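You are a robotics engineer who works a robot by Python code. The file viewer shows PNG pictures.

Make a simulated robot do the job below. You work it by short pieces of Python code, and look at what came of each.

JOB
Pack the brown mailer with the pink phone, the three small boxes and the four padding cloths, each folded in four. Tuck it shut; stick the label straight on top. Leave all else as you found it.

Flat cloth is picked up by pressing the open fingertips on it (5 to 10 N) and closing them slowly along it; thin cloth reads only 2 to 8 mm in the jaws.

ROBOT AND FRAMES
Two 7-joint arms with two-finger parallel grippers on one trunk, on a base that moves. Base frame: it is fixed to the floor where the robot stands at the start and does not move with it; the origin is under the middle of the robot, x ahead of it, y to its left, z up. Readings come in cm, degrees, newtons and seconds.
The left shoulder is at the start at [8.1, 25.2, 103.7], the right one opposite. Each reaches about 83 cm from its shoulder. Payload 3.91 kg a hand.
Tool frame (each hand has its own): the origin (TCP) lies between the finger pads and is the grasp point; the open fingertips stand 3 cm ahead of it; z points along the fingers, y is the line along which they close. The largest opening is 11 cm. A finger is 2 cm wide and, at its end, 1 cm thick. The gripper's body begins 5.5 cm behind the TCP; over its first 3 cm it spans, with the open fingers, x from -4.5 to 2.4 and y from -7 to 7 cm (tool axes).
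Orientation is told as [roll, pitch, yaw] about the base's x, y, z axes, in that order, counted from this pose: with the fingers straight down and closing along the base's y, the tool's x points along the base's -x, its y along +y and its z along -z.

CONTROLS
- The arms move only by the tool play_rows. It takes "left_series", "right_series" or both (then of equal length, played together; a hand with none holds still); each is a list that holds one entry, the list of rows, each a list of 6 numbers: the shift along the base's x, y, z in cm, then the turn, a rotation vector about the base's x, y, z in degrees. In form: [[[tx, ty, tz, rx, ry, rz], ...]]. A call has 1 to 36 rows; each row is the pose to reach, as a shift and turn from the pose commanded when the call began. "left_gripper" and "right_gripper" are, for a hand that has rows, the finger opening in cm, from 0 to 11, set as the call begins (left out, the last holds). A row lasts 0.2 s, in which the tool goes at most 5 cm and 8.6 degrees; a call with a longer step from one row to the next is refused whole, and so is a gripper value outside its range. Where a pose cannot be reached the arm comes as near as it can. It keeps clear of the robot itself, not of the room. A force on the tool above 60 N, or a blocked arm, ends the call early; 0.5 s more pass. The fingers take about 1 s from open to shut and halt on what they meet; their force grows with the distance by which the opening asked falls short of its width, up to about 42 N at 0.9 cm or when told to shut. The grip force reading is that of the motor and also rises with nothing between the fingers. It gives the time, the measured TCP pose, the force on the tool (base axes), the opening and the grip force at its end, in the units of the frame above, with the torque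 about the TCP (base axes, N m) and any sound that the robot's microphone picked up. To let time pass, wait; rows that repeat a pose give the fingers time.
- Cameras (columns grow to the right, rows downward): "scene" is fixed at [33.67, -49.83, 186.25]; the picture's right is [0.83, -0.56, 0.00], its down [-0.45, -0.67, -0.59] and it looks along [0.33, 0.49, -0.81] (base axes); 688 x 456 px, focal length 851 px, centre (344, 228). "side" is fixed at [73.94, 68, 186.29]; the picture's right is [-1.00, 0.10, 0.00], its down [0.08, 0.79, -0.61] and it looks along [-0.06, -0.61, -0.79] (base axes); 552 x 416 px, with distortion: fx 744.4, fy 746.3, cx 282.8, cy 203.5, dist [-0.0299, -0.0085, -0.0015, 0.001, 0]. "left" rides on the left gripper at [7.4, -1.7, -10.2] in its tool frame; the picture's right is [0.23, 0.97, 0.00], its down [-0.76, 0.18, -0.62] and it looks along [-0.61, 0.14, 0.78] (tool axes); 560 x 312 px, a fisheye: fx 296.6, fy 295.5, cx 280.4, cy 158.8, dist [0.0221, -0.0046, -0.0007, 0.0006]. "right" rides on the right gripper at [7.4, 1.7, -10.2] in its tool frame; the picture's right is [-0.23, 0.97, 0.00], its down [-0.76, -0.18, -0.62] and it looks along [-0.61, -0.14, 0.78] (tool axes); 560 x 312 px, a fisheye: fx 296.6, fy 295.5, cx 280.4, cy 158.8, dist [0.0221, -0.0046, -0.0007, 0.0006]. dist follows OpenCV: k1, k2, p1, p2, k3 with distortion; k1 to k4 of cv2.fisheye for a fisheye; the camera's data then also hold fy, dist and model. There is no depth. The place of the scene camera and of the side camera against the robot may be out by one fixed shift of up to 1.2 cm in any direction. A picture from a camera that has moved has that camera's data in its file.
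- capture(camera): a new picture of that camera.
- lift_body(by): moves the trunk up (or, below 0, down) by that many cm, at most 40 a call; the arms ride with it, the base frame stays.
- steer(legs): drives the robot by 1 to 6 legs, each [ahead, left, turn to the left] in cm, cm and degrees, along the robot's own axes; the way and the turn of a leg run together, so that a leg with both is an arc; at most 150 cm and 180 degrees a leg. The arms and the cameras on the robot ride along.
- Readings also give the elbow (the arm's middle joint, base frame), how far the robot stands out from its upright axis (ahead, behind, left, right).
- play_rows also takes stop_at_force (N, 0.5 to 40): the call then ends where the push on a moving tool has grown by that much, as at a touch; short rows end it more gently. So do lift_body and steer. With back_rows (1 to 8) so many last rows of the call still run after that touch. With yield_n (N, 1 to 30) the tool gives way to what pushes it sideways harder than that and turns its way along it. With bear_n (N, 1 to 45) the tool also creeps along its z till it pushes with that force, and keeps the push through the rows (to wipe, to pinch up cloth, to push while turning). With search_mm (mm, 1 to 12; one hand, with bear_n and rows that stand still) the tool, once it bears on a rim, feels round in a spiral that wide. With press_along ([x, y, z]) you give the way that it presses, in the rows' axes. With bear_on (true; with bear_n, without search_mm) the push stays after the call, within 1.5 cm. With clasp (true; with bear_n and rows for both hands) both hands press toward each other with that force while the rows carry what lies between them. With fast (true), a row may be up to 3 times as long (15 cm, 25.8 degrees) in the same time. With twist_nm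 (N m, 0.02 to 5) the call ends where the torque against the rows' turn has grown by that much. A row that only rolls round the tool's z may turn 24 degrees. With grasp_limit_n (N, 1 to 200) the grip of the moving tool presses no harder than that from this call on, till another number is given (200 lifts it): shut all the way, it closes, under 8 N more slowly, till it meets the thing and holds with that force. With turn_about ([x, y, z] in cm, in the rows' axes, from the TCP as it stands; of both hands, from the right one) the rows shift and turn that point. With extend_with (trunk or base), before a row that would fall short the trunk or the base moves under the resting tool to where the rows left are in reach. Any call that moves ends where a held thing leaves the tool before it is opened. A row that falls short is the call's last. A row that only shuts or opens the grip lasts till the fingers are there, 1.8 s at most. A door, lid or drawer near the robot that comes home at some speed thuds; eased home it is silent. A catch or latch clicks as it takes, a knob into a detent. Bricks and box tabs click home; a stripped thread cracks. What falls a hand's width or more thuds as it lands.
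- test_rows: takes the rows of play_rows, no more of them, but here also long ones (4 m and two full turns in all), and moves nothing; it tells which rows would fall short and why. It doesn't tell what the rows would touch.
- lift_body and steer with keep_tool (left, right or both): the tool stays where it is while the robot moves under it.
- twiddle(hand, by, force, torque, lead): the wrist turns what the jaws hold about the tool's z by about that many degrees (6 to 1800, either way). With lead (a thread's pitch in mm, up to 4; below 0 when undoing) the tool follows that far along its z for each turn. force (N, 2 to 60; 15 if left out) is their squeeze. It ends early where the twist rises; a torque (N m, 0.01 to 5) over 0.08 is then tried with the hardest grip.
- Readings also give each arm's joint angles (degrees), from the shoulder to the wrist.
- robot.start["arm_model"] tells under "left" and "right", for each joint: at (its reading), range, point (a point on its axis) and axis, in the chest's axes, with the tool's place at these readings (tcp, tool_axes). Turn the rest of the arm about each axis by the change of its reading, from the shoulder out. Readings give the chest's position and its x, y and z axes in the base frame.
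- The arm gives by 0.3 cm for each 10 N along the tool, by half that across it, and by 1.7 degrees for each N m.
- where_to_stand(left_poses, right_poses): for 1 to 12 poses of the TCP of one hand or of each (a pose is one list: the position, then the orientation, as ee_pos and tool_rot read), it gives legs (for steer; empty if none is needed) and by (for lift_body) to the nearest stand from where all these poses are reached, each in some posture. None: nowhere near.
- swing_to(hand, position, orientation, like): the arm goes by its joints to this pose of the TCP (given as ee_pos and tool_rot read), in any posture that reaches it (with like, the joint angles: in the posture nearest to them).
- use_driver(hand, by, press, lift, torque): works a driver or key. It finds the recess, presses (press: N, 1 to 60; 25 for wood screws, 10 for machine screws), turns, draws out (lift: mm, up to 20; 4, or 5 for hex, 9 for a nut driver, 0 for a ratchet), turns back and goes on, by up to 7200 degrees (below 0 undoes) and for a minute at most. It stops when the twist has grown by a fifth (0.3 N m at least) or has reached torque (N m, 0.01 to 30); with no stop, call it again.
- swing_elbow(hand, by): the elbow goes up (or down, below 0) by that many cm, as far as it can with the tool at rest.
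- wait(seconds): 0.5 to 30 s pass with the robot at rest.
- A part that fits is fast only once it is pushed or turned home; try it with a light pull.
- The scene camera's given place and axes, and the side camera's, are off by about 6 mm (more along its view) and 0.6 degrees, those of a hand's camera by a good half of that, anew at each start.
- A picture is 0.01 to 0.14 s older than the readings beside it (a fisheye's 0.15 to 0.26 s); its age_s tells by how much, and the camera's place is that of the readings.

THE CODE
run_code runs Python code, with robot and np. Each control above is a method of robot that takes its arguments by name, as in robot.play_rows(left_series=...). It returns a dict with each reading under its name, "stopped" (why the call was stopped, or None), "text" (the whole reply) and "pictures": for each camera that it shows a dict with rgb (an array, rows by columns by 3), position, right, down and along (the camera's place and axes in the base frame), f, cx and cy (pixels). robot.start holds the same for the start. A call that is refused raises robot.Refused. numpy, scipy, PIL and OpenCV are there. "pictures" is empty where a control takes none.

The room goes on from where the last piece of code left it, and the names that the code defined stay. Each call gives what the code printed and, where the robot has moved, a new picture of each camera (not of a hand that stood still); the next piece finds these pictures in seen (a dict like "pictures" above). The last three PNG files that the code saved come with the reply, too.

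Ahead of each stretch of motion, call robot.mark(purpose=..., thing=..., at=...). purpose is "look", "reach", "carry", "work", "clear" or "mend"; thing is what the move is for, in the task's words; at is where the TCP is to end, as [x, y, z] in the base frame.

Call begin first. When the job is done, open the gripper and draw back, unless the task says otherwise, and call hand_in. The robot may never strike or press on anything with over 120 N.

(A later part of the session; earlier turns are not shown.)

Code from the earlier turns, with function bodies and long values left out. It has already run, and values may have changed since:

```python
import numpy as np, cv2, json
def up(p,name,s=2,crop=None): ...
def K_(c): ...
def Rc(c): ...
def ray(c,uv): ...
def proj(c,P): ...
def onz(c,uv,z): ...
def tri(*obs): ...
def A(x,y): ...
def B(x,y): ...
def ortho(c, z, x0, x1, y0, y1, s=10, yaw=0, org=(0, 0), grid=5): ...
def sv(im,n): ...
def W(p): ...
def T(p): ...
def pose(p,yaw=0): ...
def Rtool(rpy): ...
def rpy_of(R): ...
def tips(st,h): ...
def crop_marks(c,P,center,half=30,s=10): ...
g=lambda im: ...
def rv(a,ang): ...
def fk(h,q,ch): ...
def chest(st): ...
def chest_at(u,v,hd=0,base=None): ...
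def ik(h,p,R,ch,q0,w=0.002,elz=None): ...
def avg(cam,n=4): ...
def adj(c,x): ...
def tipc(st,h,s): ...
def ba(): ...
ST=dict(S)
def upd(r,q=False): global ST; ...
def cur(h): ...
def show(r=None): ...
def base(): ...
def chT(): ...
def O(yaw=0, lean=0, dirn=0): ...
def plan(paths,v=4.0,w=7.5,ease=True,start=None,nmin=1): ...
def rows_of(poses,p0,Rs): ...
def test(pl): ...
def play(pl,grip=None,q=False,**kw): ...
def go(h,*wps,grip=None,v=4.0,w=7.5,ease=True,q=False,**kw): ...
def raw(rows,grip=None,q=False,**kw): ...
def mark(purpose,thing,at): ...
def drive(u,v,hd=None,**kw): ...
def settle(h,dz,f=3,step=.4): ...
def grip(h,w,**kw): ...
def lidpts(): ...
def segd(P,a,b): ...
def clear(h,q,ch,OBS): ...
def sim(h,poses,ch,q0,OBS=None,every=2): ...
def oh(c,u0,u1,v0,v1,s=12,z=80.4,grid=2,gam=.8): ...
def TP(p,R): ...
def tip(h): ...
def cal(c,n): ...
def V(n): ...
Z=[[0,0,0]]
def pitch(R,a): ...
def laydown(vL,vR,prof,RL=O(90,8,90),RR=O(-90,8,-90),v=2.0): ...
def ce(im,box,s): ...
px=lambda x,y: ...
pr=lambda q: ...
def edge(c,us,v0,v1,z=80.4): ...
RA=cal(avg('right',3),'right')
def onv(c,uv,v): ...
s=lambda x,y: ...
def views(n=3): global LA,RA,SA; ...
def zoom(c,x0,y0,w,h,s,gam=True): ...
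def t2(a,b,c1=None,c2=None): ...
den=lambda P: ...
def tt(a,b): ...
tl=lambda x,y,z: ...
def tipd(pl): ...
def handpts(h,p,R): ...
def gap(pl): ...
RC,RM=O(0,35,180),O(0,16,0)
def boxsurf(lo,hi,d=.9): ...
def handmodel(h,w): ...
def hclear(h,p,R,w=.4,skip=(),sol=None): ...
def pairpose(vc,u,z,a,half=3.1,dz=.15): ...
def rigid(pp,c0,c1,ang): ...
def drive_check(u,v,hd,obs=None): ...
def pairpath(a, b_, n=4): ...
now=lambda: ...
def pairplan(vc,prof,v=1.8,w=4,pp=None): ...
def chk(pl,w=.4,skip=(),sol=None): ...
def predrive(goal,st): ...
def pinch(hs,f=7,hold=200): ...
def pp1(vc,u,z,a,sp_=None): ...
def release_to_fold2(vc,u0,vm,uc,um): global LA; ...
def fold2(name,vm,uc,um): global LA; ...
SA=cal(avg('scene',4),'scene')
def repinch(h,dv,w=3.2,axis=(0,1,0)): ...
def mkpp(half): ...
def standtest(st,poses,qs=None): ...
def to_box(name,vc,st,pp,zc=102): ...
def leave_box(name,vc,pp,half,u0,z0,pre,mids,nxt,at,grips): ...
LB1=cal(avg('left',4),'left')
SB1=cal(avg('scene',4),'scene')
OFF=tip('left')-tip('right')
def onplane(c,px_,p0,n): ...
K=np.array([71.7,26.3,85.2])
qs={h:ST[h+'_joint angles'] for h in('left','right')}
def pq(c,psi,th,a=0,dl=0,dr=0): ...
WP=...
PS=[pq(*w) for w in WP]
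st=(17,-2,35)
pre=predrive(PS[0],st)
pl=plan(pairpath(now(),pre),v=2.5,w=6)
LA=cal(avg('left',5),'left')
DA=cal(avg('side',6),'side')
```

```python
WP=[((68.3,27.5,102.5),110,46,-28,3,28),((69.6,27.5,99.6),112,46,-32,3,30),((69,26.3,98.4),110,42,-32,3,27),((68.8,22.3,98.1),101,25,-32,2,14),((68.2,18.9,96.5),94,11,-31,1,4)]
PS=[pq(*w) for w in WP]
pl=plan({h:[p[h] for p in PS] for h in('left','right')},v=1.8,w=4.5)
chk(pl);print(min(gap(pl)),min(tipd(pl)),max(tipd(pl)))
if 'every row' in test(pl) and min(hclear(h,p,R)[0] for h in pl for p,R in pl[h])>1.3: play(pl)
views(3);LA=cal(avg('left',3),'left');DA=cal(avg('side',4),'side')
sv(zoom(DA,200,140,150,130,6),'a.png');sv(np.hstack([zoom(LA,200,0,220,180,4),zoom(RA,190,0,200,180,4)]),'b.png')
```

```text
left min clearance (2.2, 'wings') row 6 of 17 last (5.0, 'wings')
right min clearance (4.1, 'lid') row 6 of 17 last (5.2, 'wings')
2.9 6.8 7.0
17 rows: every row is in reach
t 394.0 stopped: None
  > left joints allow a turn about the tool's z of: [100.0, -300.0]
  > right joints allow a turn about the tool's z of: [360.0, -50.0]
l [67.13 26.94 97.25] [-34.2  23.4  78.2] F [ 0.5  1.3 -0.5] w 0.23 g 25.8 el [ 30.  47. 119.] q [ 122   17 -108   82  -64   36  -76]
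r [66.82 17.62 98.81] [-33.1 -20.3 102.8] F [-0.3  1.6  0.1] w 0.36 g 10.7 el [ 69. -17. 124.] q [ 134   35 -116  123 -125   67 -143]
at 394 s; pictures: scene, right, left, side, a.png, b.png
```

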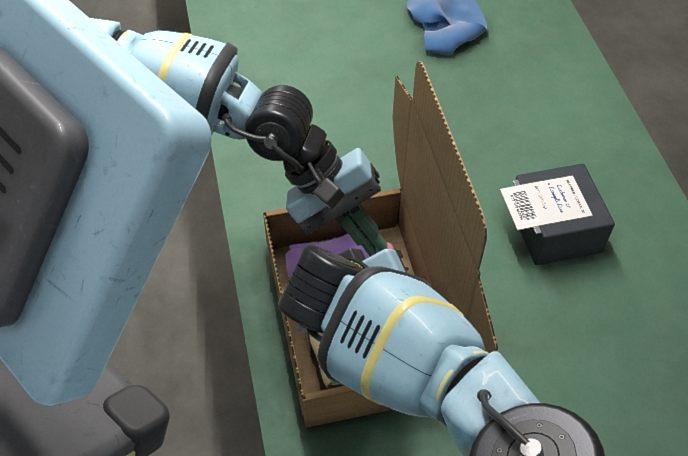

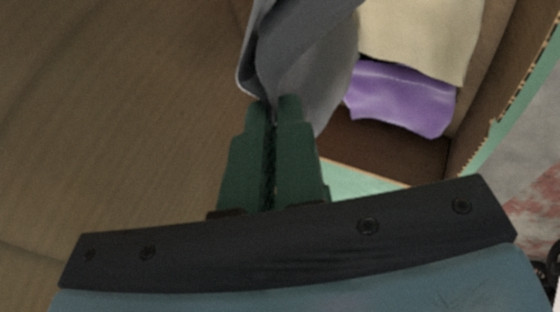

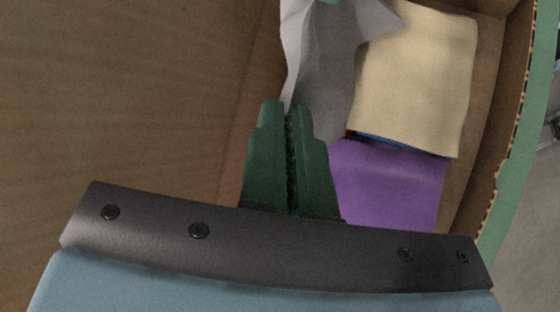

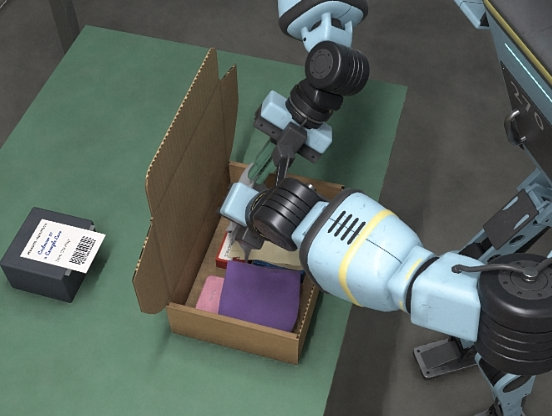

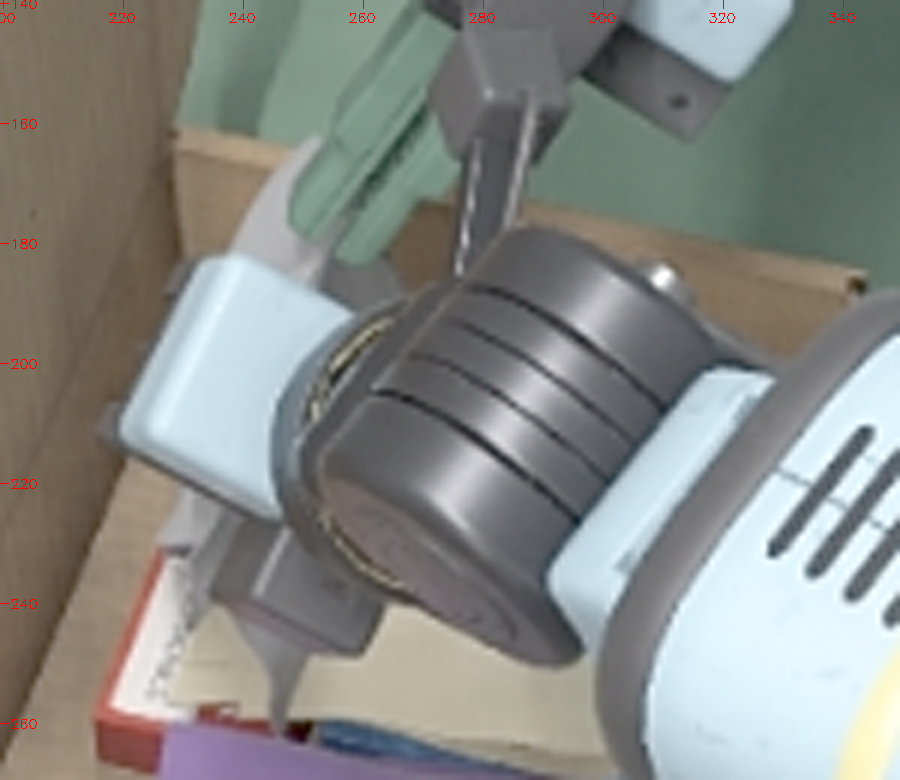

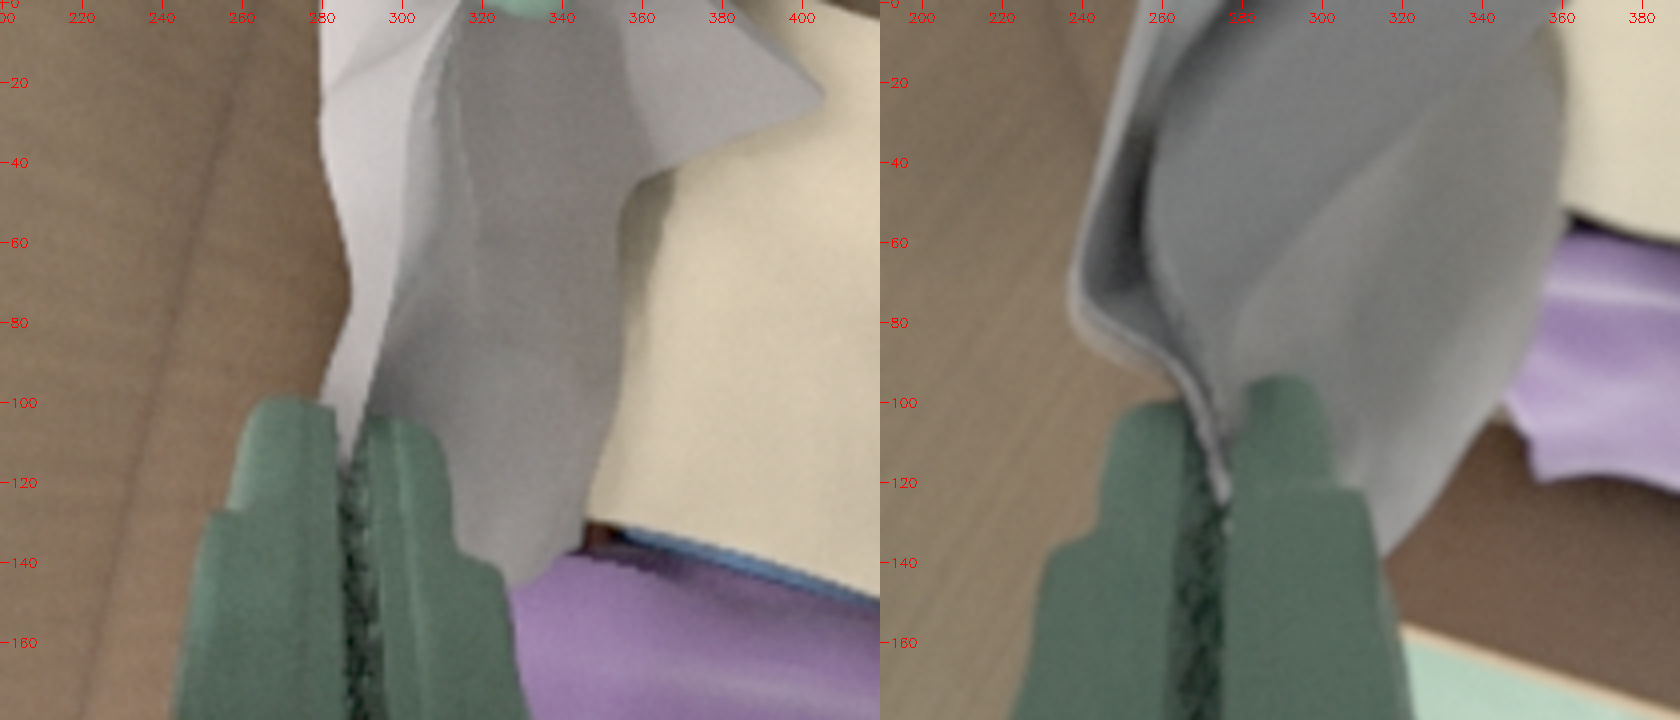

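```python
print(tip('left'),tip('right'))
for z in(84,85,86,87,88,89,90):
    P=T(onz(LA,(405,24),z));print(z,P,round(np.linalg.norm(P-tip('right')),1),'|',[T(onz(DA,p,z)).round(1) for p in((245.5,261),(230,243),(226,231))])
```

```text
[68.58 25.63 94.97] [68.23 18.83 96.45]
84 [65.  15.6 84. ] 13.3 | [array([67.8, 26.3, 84. ]), array([71.4, 23.5, 84. ]), array([72.8, 21.4, 84. ])]
85 [64.89 15.98 85.  ] 12.3 | [array([67.6, 26.9, 85. ]), array([71.1, 24.2, 85. ]), array([72.5, 22. , 85. ])]
86 [64.78 16.36 86.  ] 11.3 | [array([67.4, 27.5, 86. ]), array([70.8, 24.8, 86. ]), array([72.2, 22.7, 86. ])]
87 [64.67 16.73 87.  ] 10.3 | [array([67.1, 28.1, 87. ]), array([70.6, 25.5, 87. ]), array([72. , 23.4, 87. ])]
88 [64.56 17.11 88.  ] 9.4 | [array([66.9, 28.8, 88. ]), array([70.3, 26.1, 88. ]), array([71.7, 24.1, 88. ])]
89 [64.44 17.49 89.  ] 8.5 | [array([66.7, 29.4, 89. ]), array([70. , 26.8, 89. ]), array([71.4, 24.7, 89. ])]
90 [64.33 17.86 90.  ] 7.6 | [array([66.4, 30. , 90. ]), array([69.8, 27.4, 90. ]), array([71.1, 25.4, 90. ])]
at 394 s; pictures: none, as the robot has not moved
```

```python
WP=[((70.2,18.6,97.2),100,10,-35,1,6),((71.5,17.6,95.6),103,5,-37,0,8),((71.2,17.2,94.2),102,1,-37,0,8),((67.5,17,93.8),97,0,-34,0,4),((64.3,16.7,92),92,0,-29,0,1),((61.7,16.5,89.5),90,0,-21,0,0),((60.2,16.4,87.3),90,0,-16,0,0)]
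PS=[pq(*w) for w in WP]
pl=plan({h:[p[h] for p in PS] for h in('left','right')},v=1.6,w=4.5)
chk(pl);print(min(gap(pl)),min(tipd(pl)),max(tipd(pl)))
if 'every row' in test(pl) and min(hclear(h,p,R)[0] for h in pl for p,R in pl[h])>1.2: play(pl)
views(3);LA=cal(avg('left',3),'left');DA=cal(avg('side',4),'side')
sv(zoom(DA,200,160,150,130,6),'a.png');sv(np.hstack([zoom(LA,120,0,300,200,3),zoom(RA,120,0,280,200,3)]),'b.png')
```

```text
left min clearance (2.3, 'front') row 13 of 14 last (2.3, 'front')
right min clearance (1.7, 'rightw') row 13 of 14 last (1.7, 'rightw')
3.5 6.9 7.0
14 rows: every row is in reach
t 397.8 stopped: None
  > left joints allow a turn about the tool's z of: [120.0, -260.0]
  > right joints allow a turn about the tool's z of: [360.0, -80.0]
l [59.47 24.11 89.94] [-16.5  15.4  85.4] F [ 0.3  1.3 -0.3] w 0.23 g 25.4 el [ 32.  44. 122.] q [ 129   11 -123   94  -72   38  -56]
r [59.56 14.78 89.64] [-19.4 -33.6 101. ] F [-0.3  1.6 -0.2] w 0.36 g 10.7 el [ 70. -21. 115.] q [ 118   43 -117  132 -145   55 -130]
at 398 s; pictures: scene, right, left, side, a.png, b.png
```

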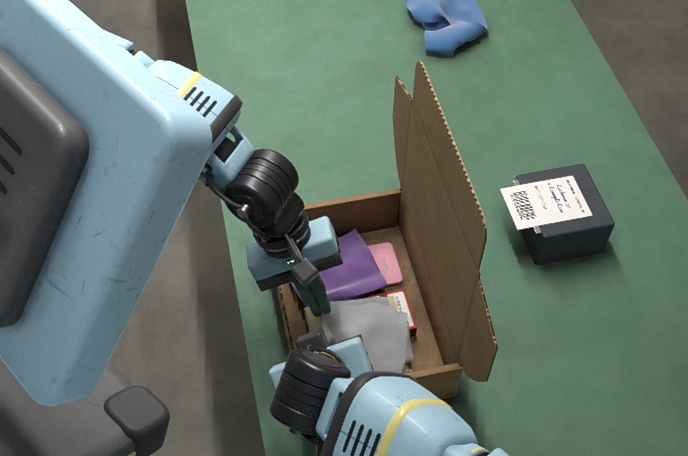

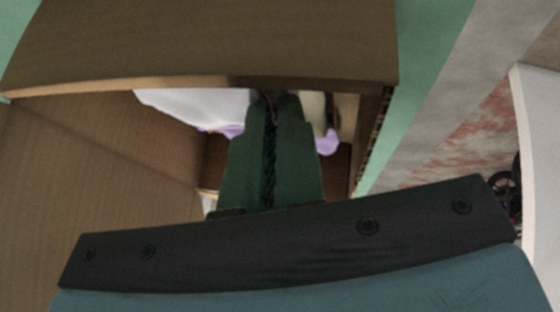

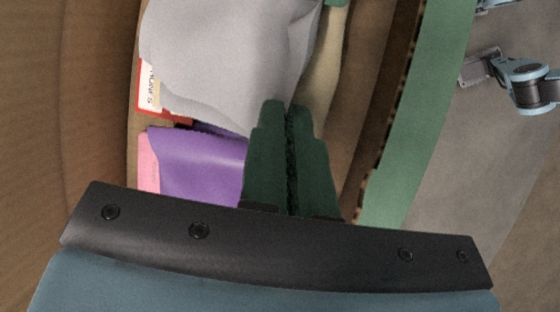

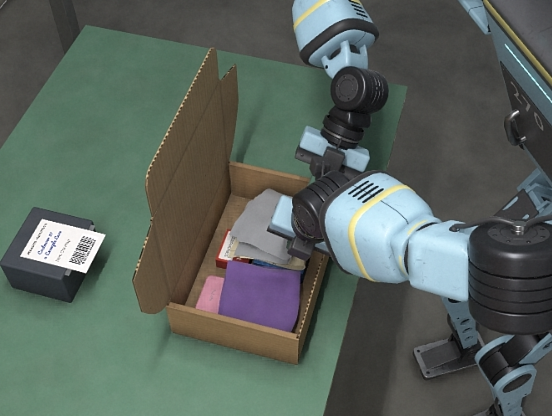

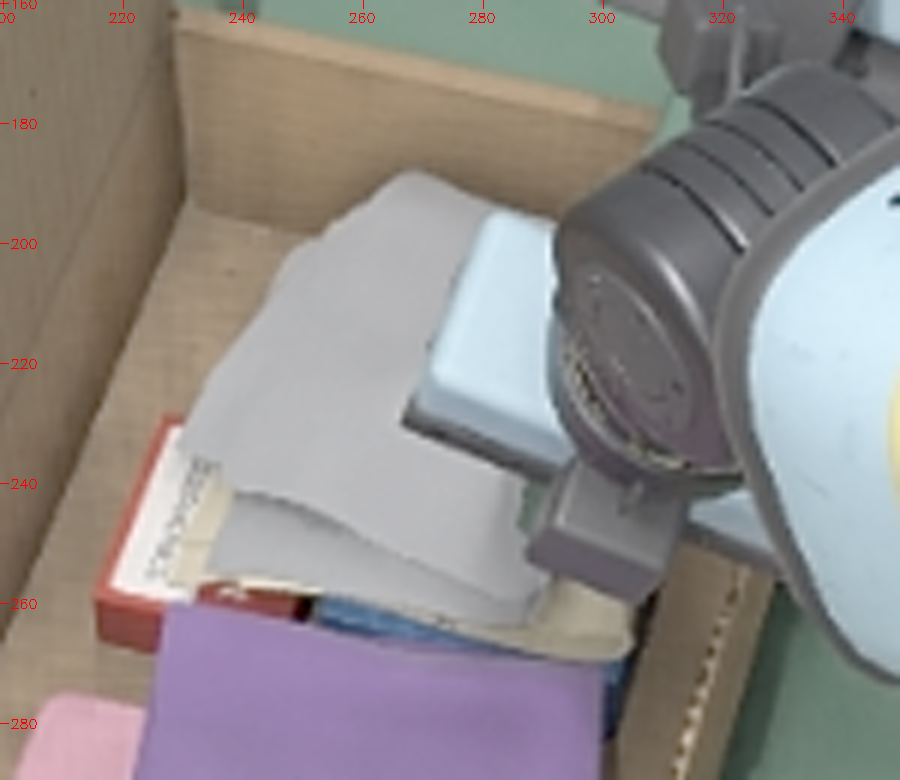

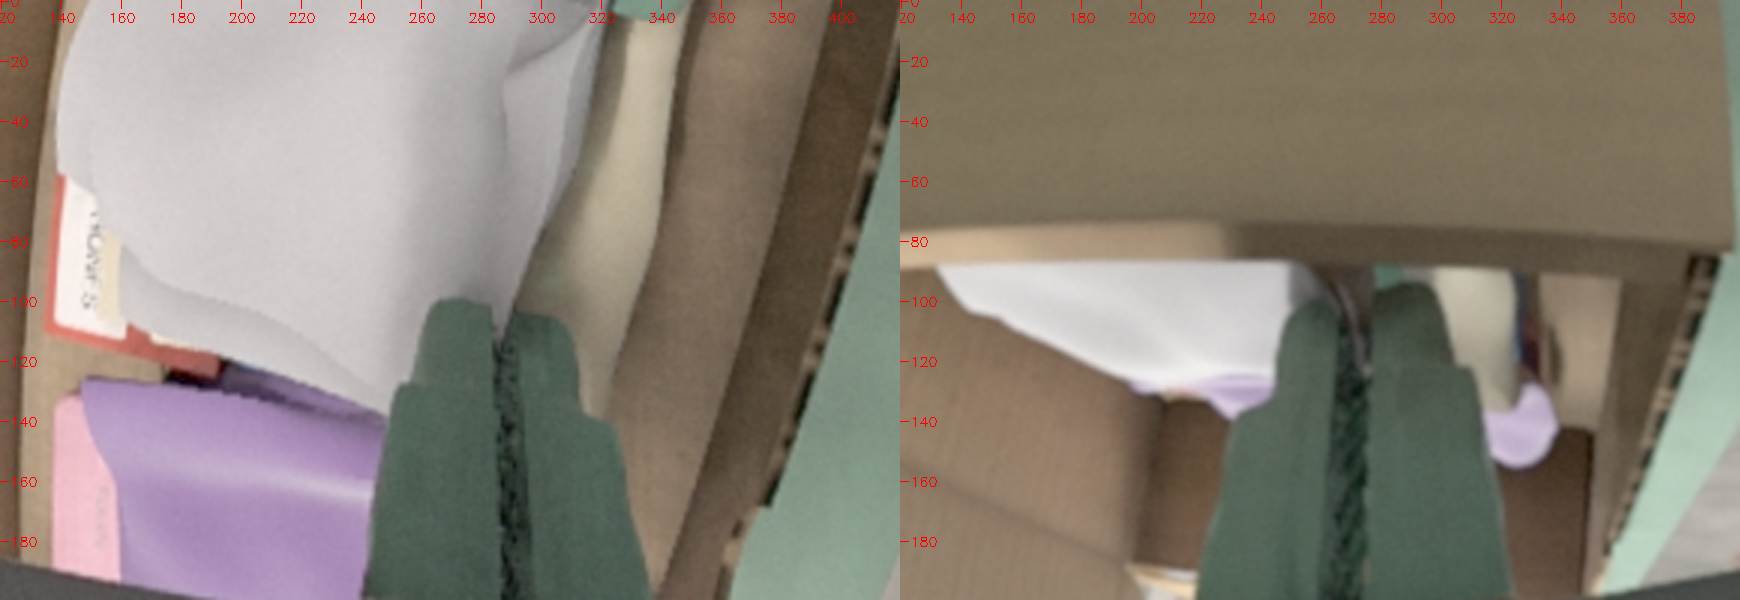

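```python
sv(np.hstack([zoom(LB1,5,0,120,180,5),cv2.resize(zoom(SB1,395,0,105,65,7),(735,455)).repeat(2,0)[::1][:900]]) if False else zoom(LB1,5,0,120,180,5),'a.png')
sv(np.hstack([oh(LB1,86,110,70,102,24,z=80.6,gam=1),oh(SB1,86,110,70,102,24,z=80.6,gam=1)]),'b.png')
sv(zoom(SB1,395,0,105,65,9),'c.png')
```

```text
at 398 s; pictures: a.png, b.png, c.png
```

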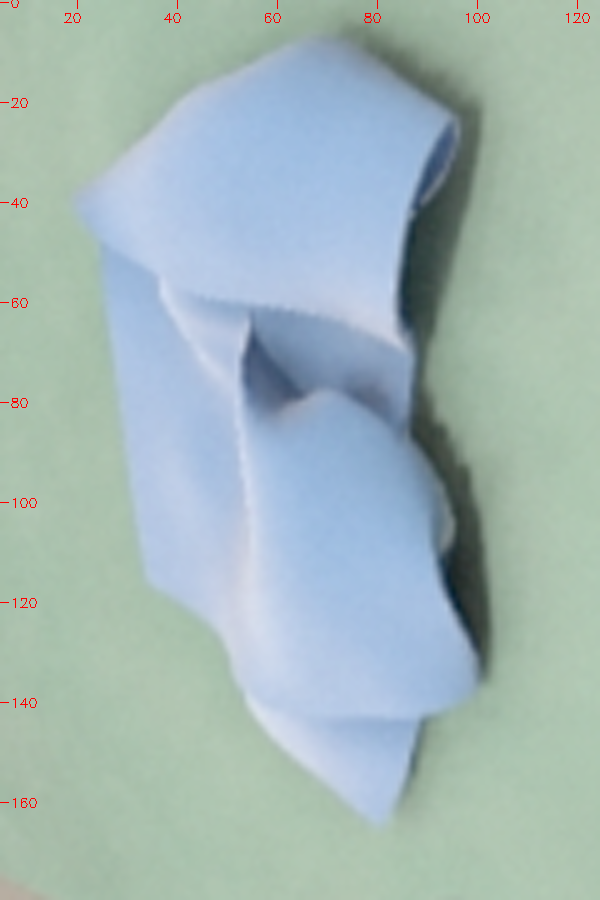

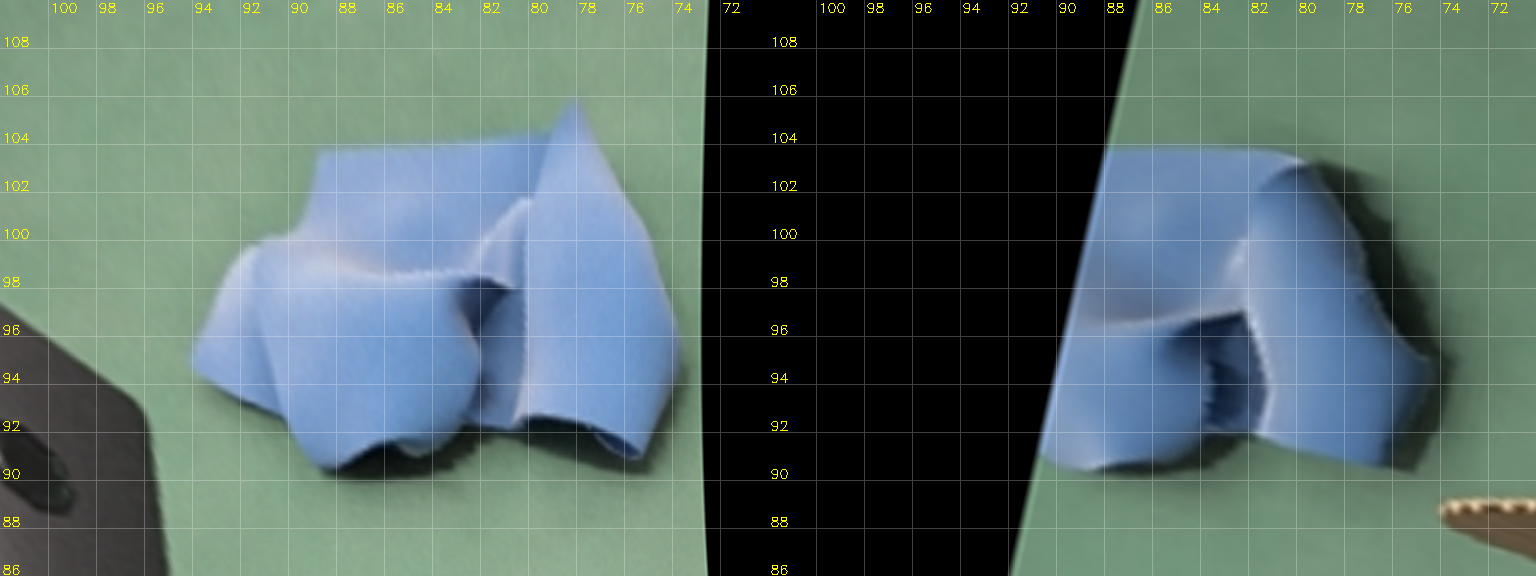

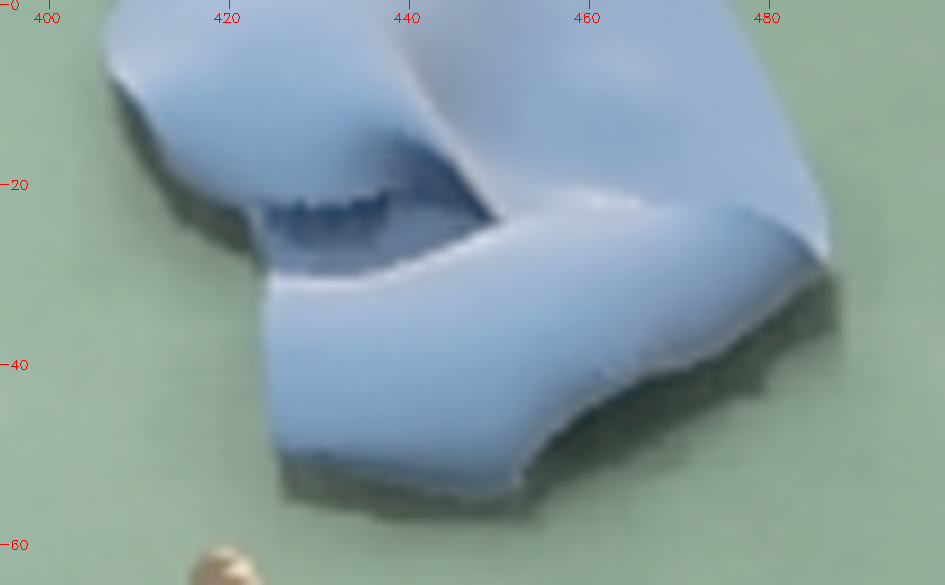

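```python
S2=(27.3,68,0)
RB=O(0,28,180)
goal={'left':TP([93,86.5,96],RB),'right':TP([61,47,101],O(-20,25,-110))}
pre=predrive(goal,S2);print({h:pre[h][0] for h in pre})
half=3.45;pp=mkpp(half)
mids={'left':[TP([57,36,97],O(75,14,140))],'right':[TP([58.5,14,98],O(60,24,-95))]}
ok=leave_box('grey cloth',19.85,pp,half,60.2,87.3,pre,mids,'blue cloth',TP([102.3,86.6,81],RB)[0],{'left':6.2,'right':3.6})
if ok and drive_check(*S2)>2: drive(*S2)
views(4);LA=cal(avg('left',4),'left');DA=cal(avg('side',4),'side')
sv(oh(LA,86,110,70,102,28,z=80.5,gam=1),'a.png');sv(np.hstack([oh(SA,53,78,8,42,22,z=85,gam=1),oh(DA,53,78,8,42,22,z=85,gam=1)]),'b.png')
```

```text
{'left': array([59.06, 50.6 , 98.65]), 'right': array([ 57.43,  -0.55, 103.72])}
left min clearance (1.0, 'front') row 0 of 16 last (11.3, 'leftw')
right min clearance (1.0, 'front') row 0 of 16 last (14.1, 'wings')
3.9
16 rows: every row is in reach
drive clearance [10.7 10.9 10.9 11.  10.9]
t 409.1 stopped: None
l [92.37 85.68 98.67] [ -0.3 -27.9  -0.8] F [ 0.6  0.6 -0.1] w 6.24 g 0.0 el [ 63. 106. 126.] q [ 138   29 -125   89  -94   52 -117]
r [ 60.79  45.35 103.74] [ 25.2  -0.1 -20.4] F [ 0.4  0.7 -0.2] w 3.56 g 0.0 el [ 43.  11. 119.] q [ 140   76 -103  144  -76   67  -94]
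base (array([27.67, 68.21]), -1.0) [66.0, 28.0, 47.0, 63.0]
at 409 s; pictures: scene, right, left, side, a.png, b.png
```

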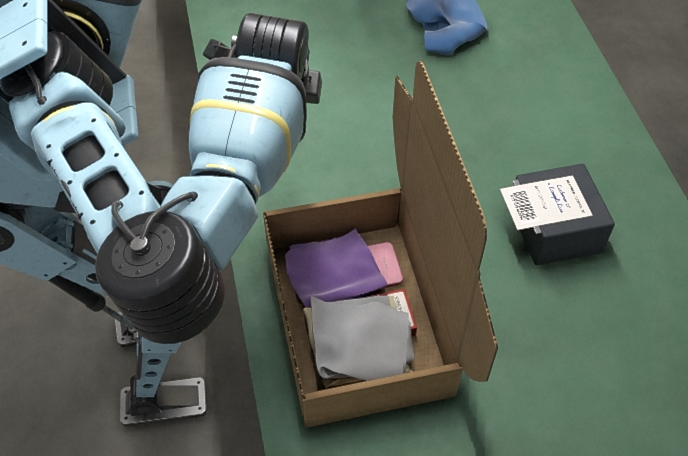

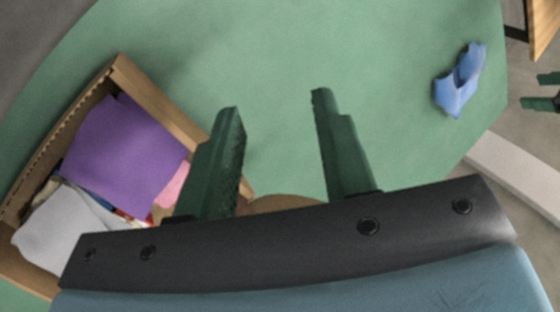

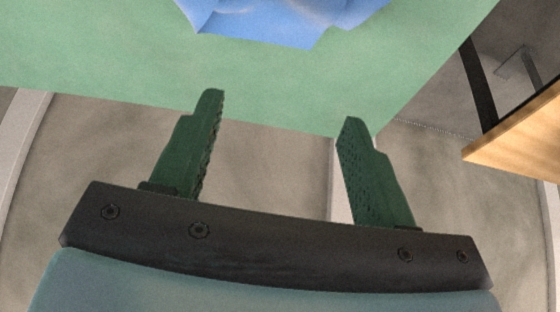

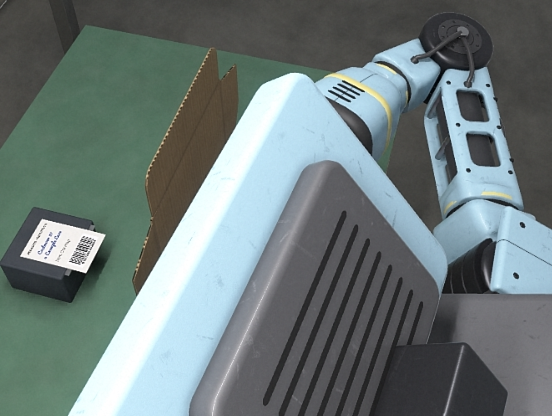

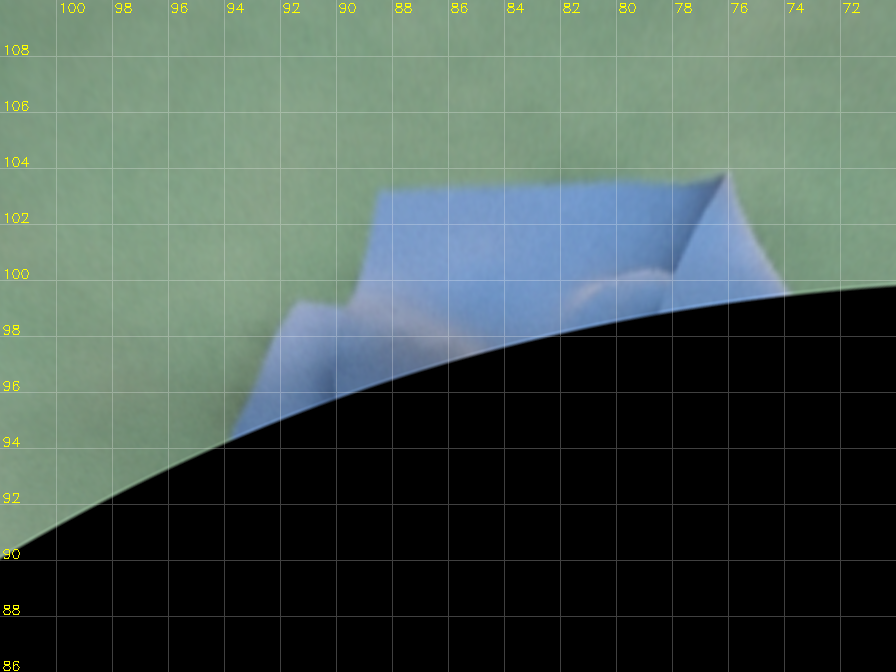

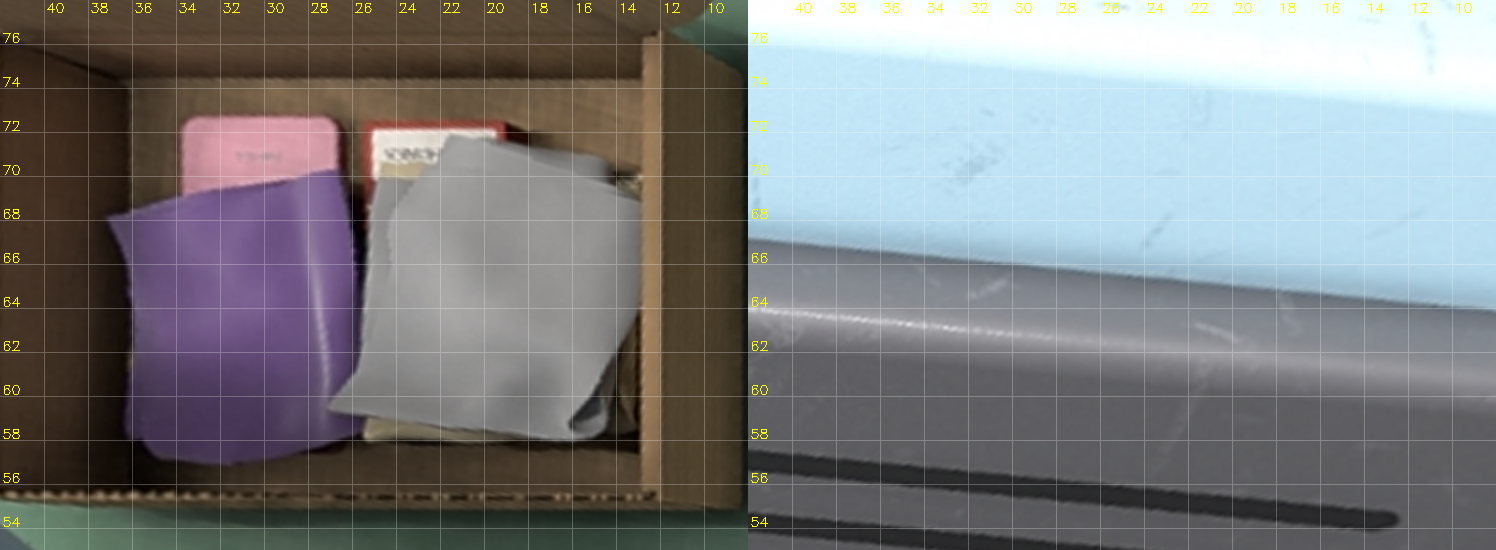

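```python
RB=O(0,25,180)
pl=plan({'left':[TP([101,86.4,87],RB),TP([102.5,86.4,83],RB),TP([102.5,86.4,81.05],RB)]},v=2.5)
mark('reach','blue cloth',pl['left'][-1][0])
t=test(pl)
if 'every row' in t:
    play(pl,q=True);LA=cal(avg('left',2),'left');i1=LA['rgb']
    raw({'left':Z*3},bear_n=7,press_along=[0,0,-1],q=True);print(tip('left'),T(ST['left_ft_force']))
    if T(ST['left_ft_force'])[2]>4:
        raw({'left':Z},grip={'left':0},bear_n=7,press_along=[0,0,-1],grasp_limit_n=7.5,q=True);print(ST['left_width'],ST['left_grip_force'])
        raw({'left':Z*2},grip={'left':0},grasp_limit_n=30,q=True);print(ST['left_width'],ST['left_grip_force'])
    LA=cal(avg('left',2),'left');sv(np.vstack([i1,LA['rgb']]).repeat(2,0).repeat(2,1),'a.png')
else: print(t)
```

```text
9 rows: every row is in reach
[102.62  86.41  80.85] [-0.92  1.25  7.1 ]
0.34 31.6
0.34 25.5
at 417 s; pictures: scene, left, side, a.png
```

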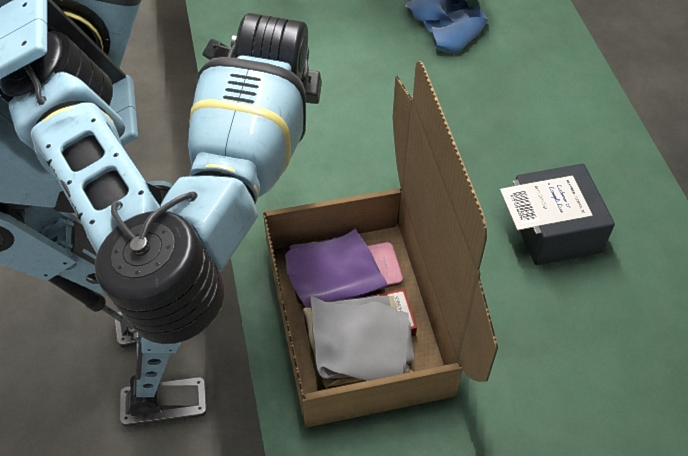

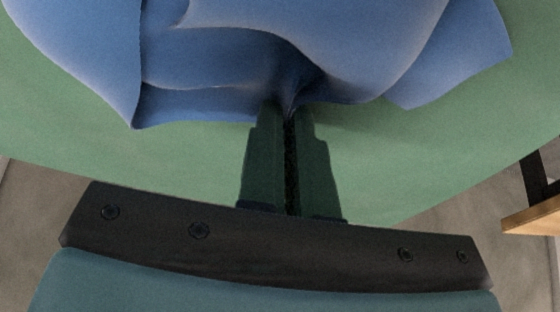

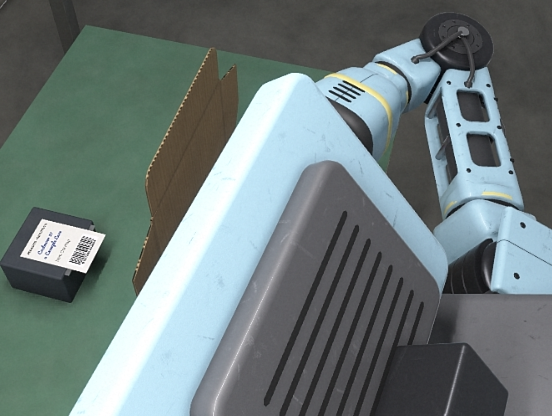

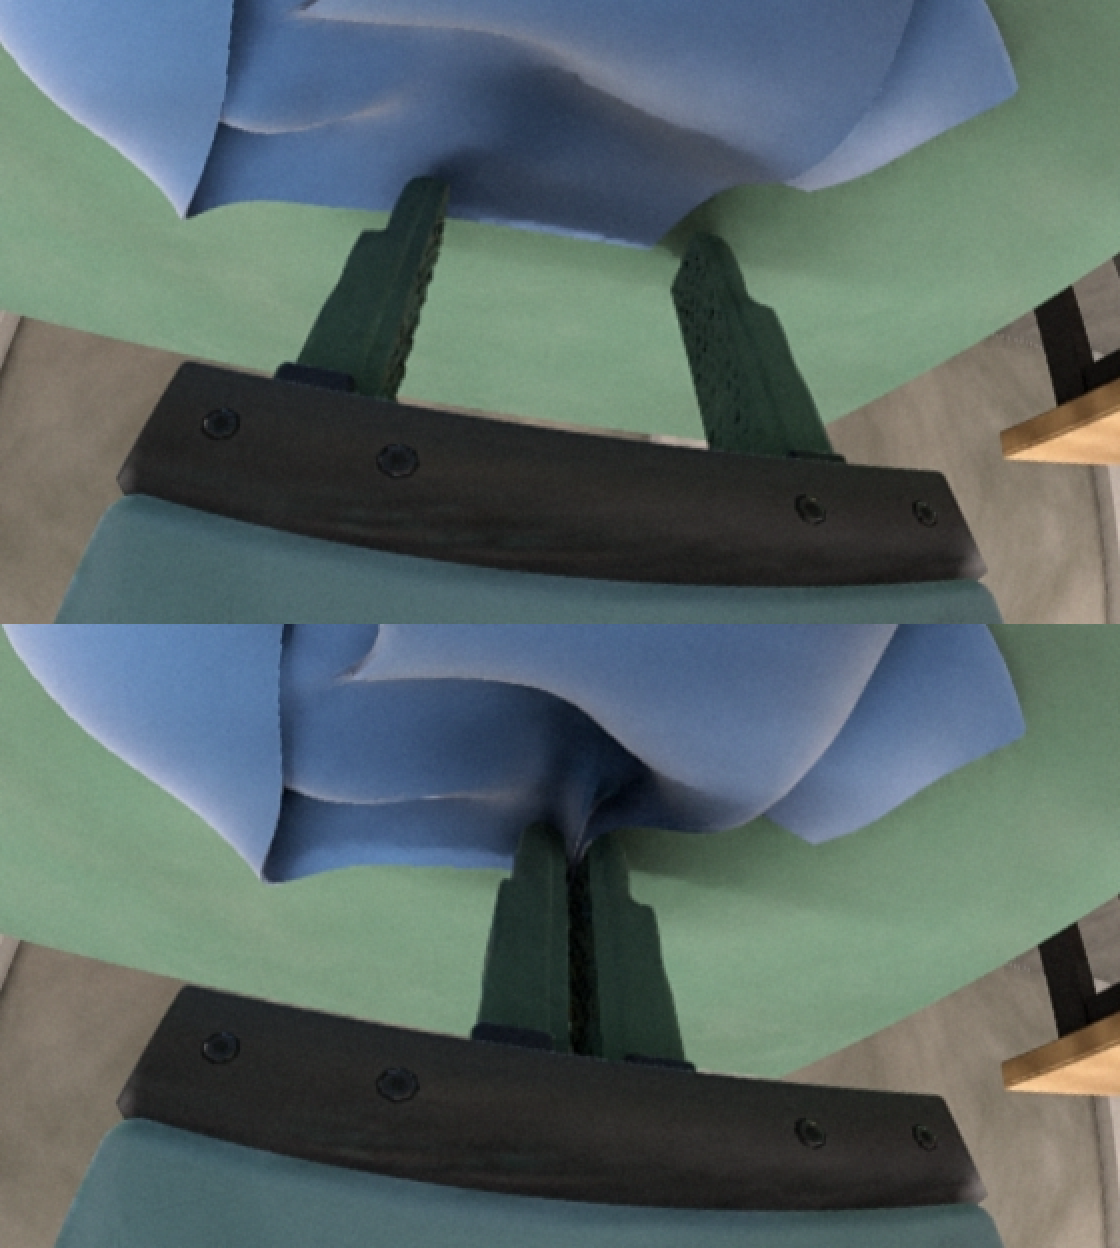

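```python
S1=(14.5,69.7,0)
RH=O(20,12,150)
goal={'left':TP([60,68,119.5],RH)}
pre=predrive(goal,S1)
pl=plan({'left':[TP([100,86,90],RB),TP([88,80,108],O(8,22,170)),pre['left']]},v=3)
mark('carry','blue cloth',goal['left'][0])
if 'every row' in test(pl):
    play(pl,q=True);print(ST['left_width'])
    if drive_check(*S1)>2: drive(*S1)
views(4);LA=cal(avg('left',4),'left');DA=cal(avg('side',4),'side')
sv(zoom(SA,180,0,200,150,5),'a.png')
```

```text
21 rows: every row is in reach
0.34
drive clearance [11.7 11.9 12.1 12.9 14.1]
t 423.9 stopped: None
l [ 59.54  68.24 121.95] [-9.1 -7.4 20.4] F [ 0.6  0.7 -0.5] w 0.34 g 25.8 el [ 46.  99. 136.] q [154  13 -95  89 -60  86 -84]
r [ 48.11  47.33 103.7 ] [ 25.2   0.  -19.5] F [ 0.4  0.7 -0.1] w 3.56 g 0.1 el [ 30.  13. 119.] q [ 140   76 -103  144  -76   66  -94]
base (array([14.76, 69.87]), -0.10000000000000142) [49.0, 28.0, 36.0, 63.0]
at 424 s; pictures: scene, right, left, side, a.png
```

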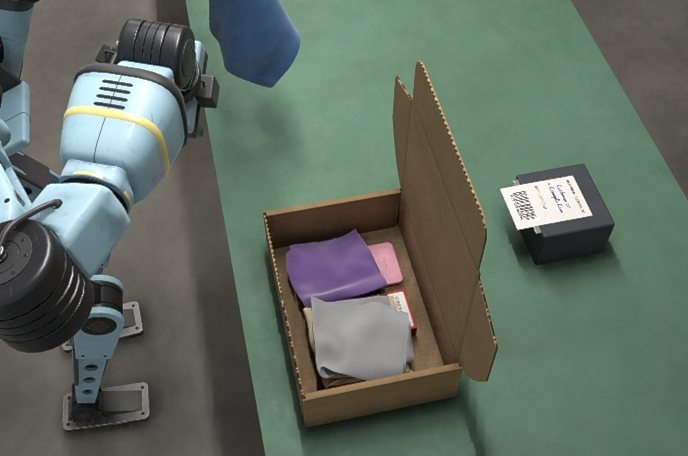

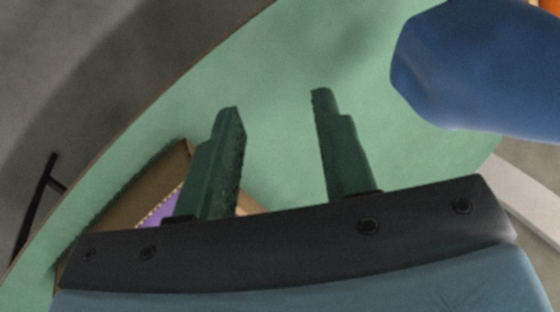

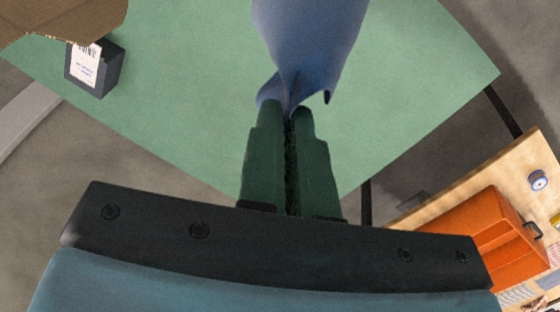

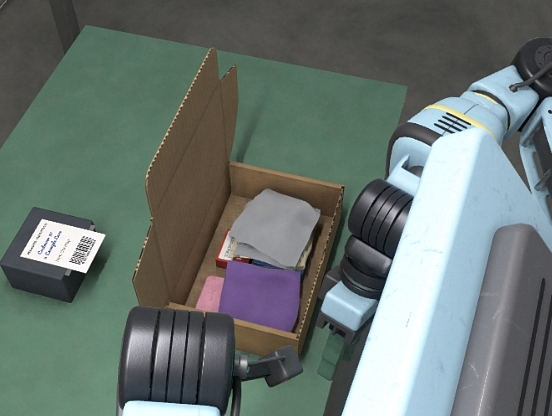

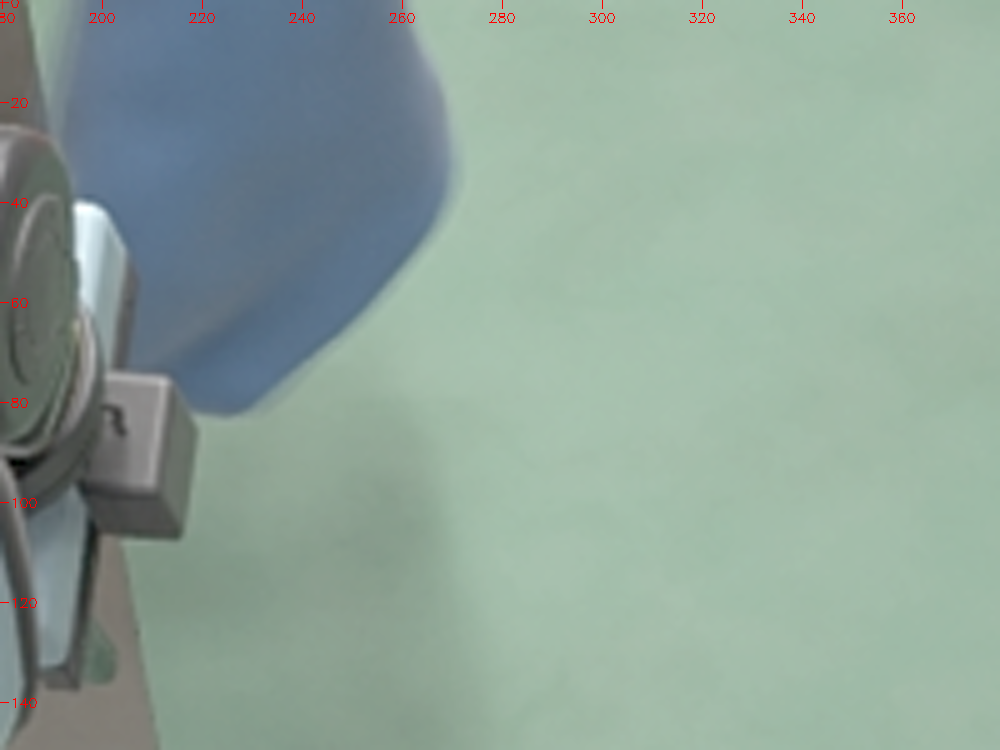

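```python
upd(robot.wait(seconds=2),q=True)
views(3);LA=cal(avg('left',3),'left')
sv(zoom(SA,180,0,160,120,6),'a.png');sv(np.hstack([zoom(RA,360,0,200,170,4),zoom(LA,200,0,200,170,4)]),'b.png')
```

```text
at 430 s; pictures: scene, side, a.png, b.png
```

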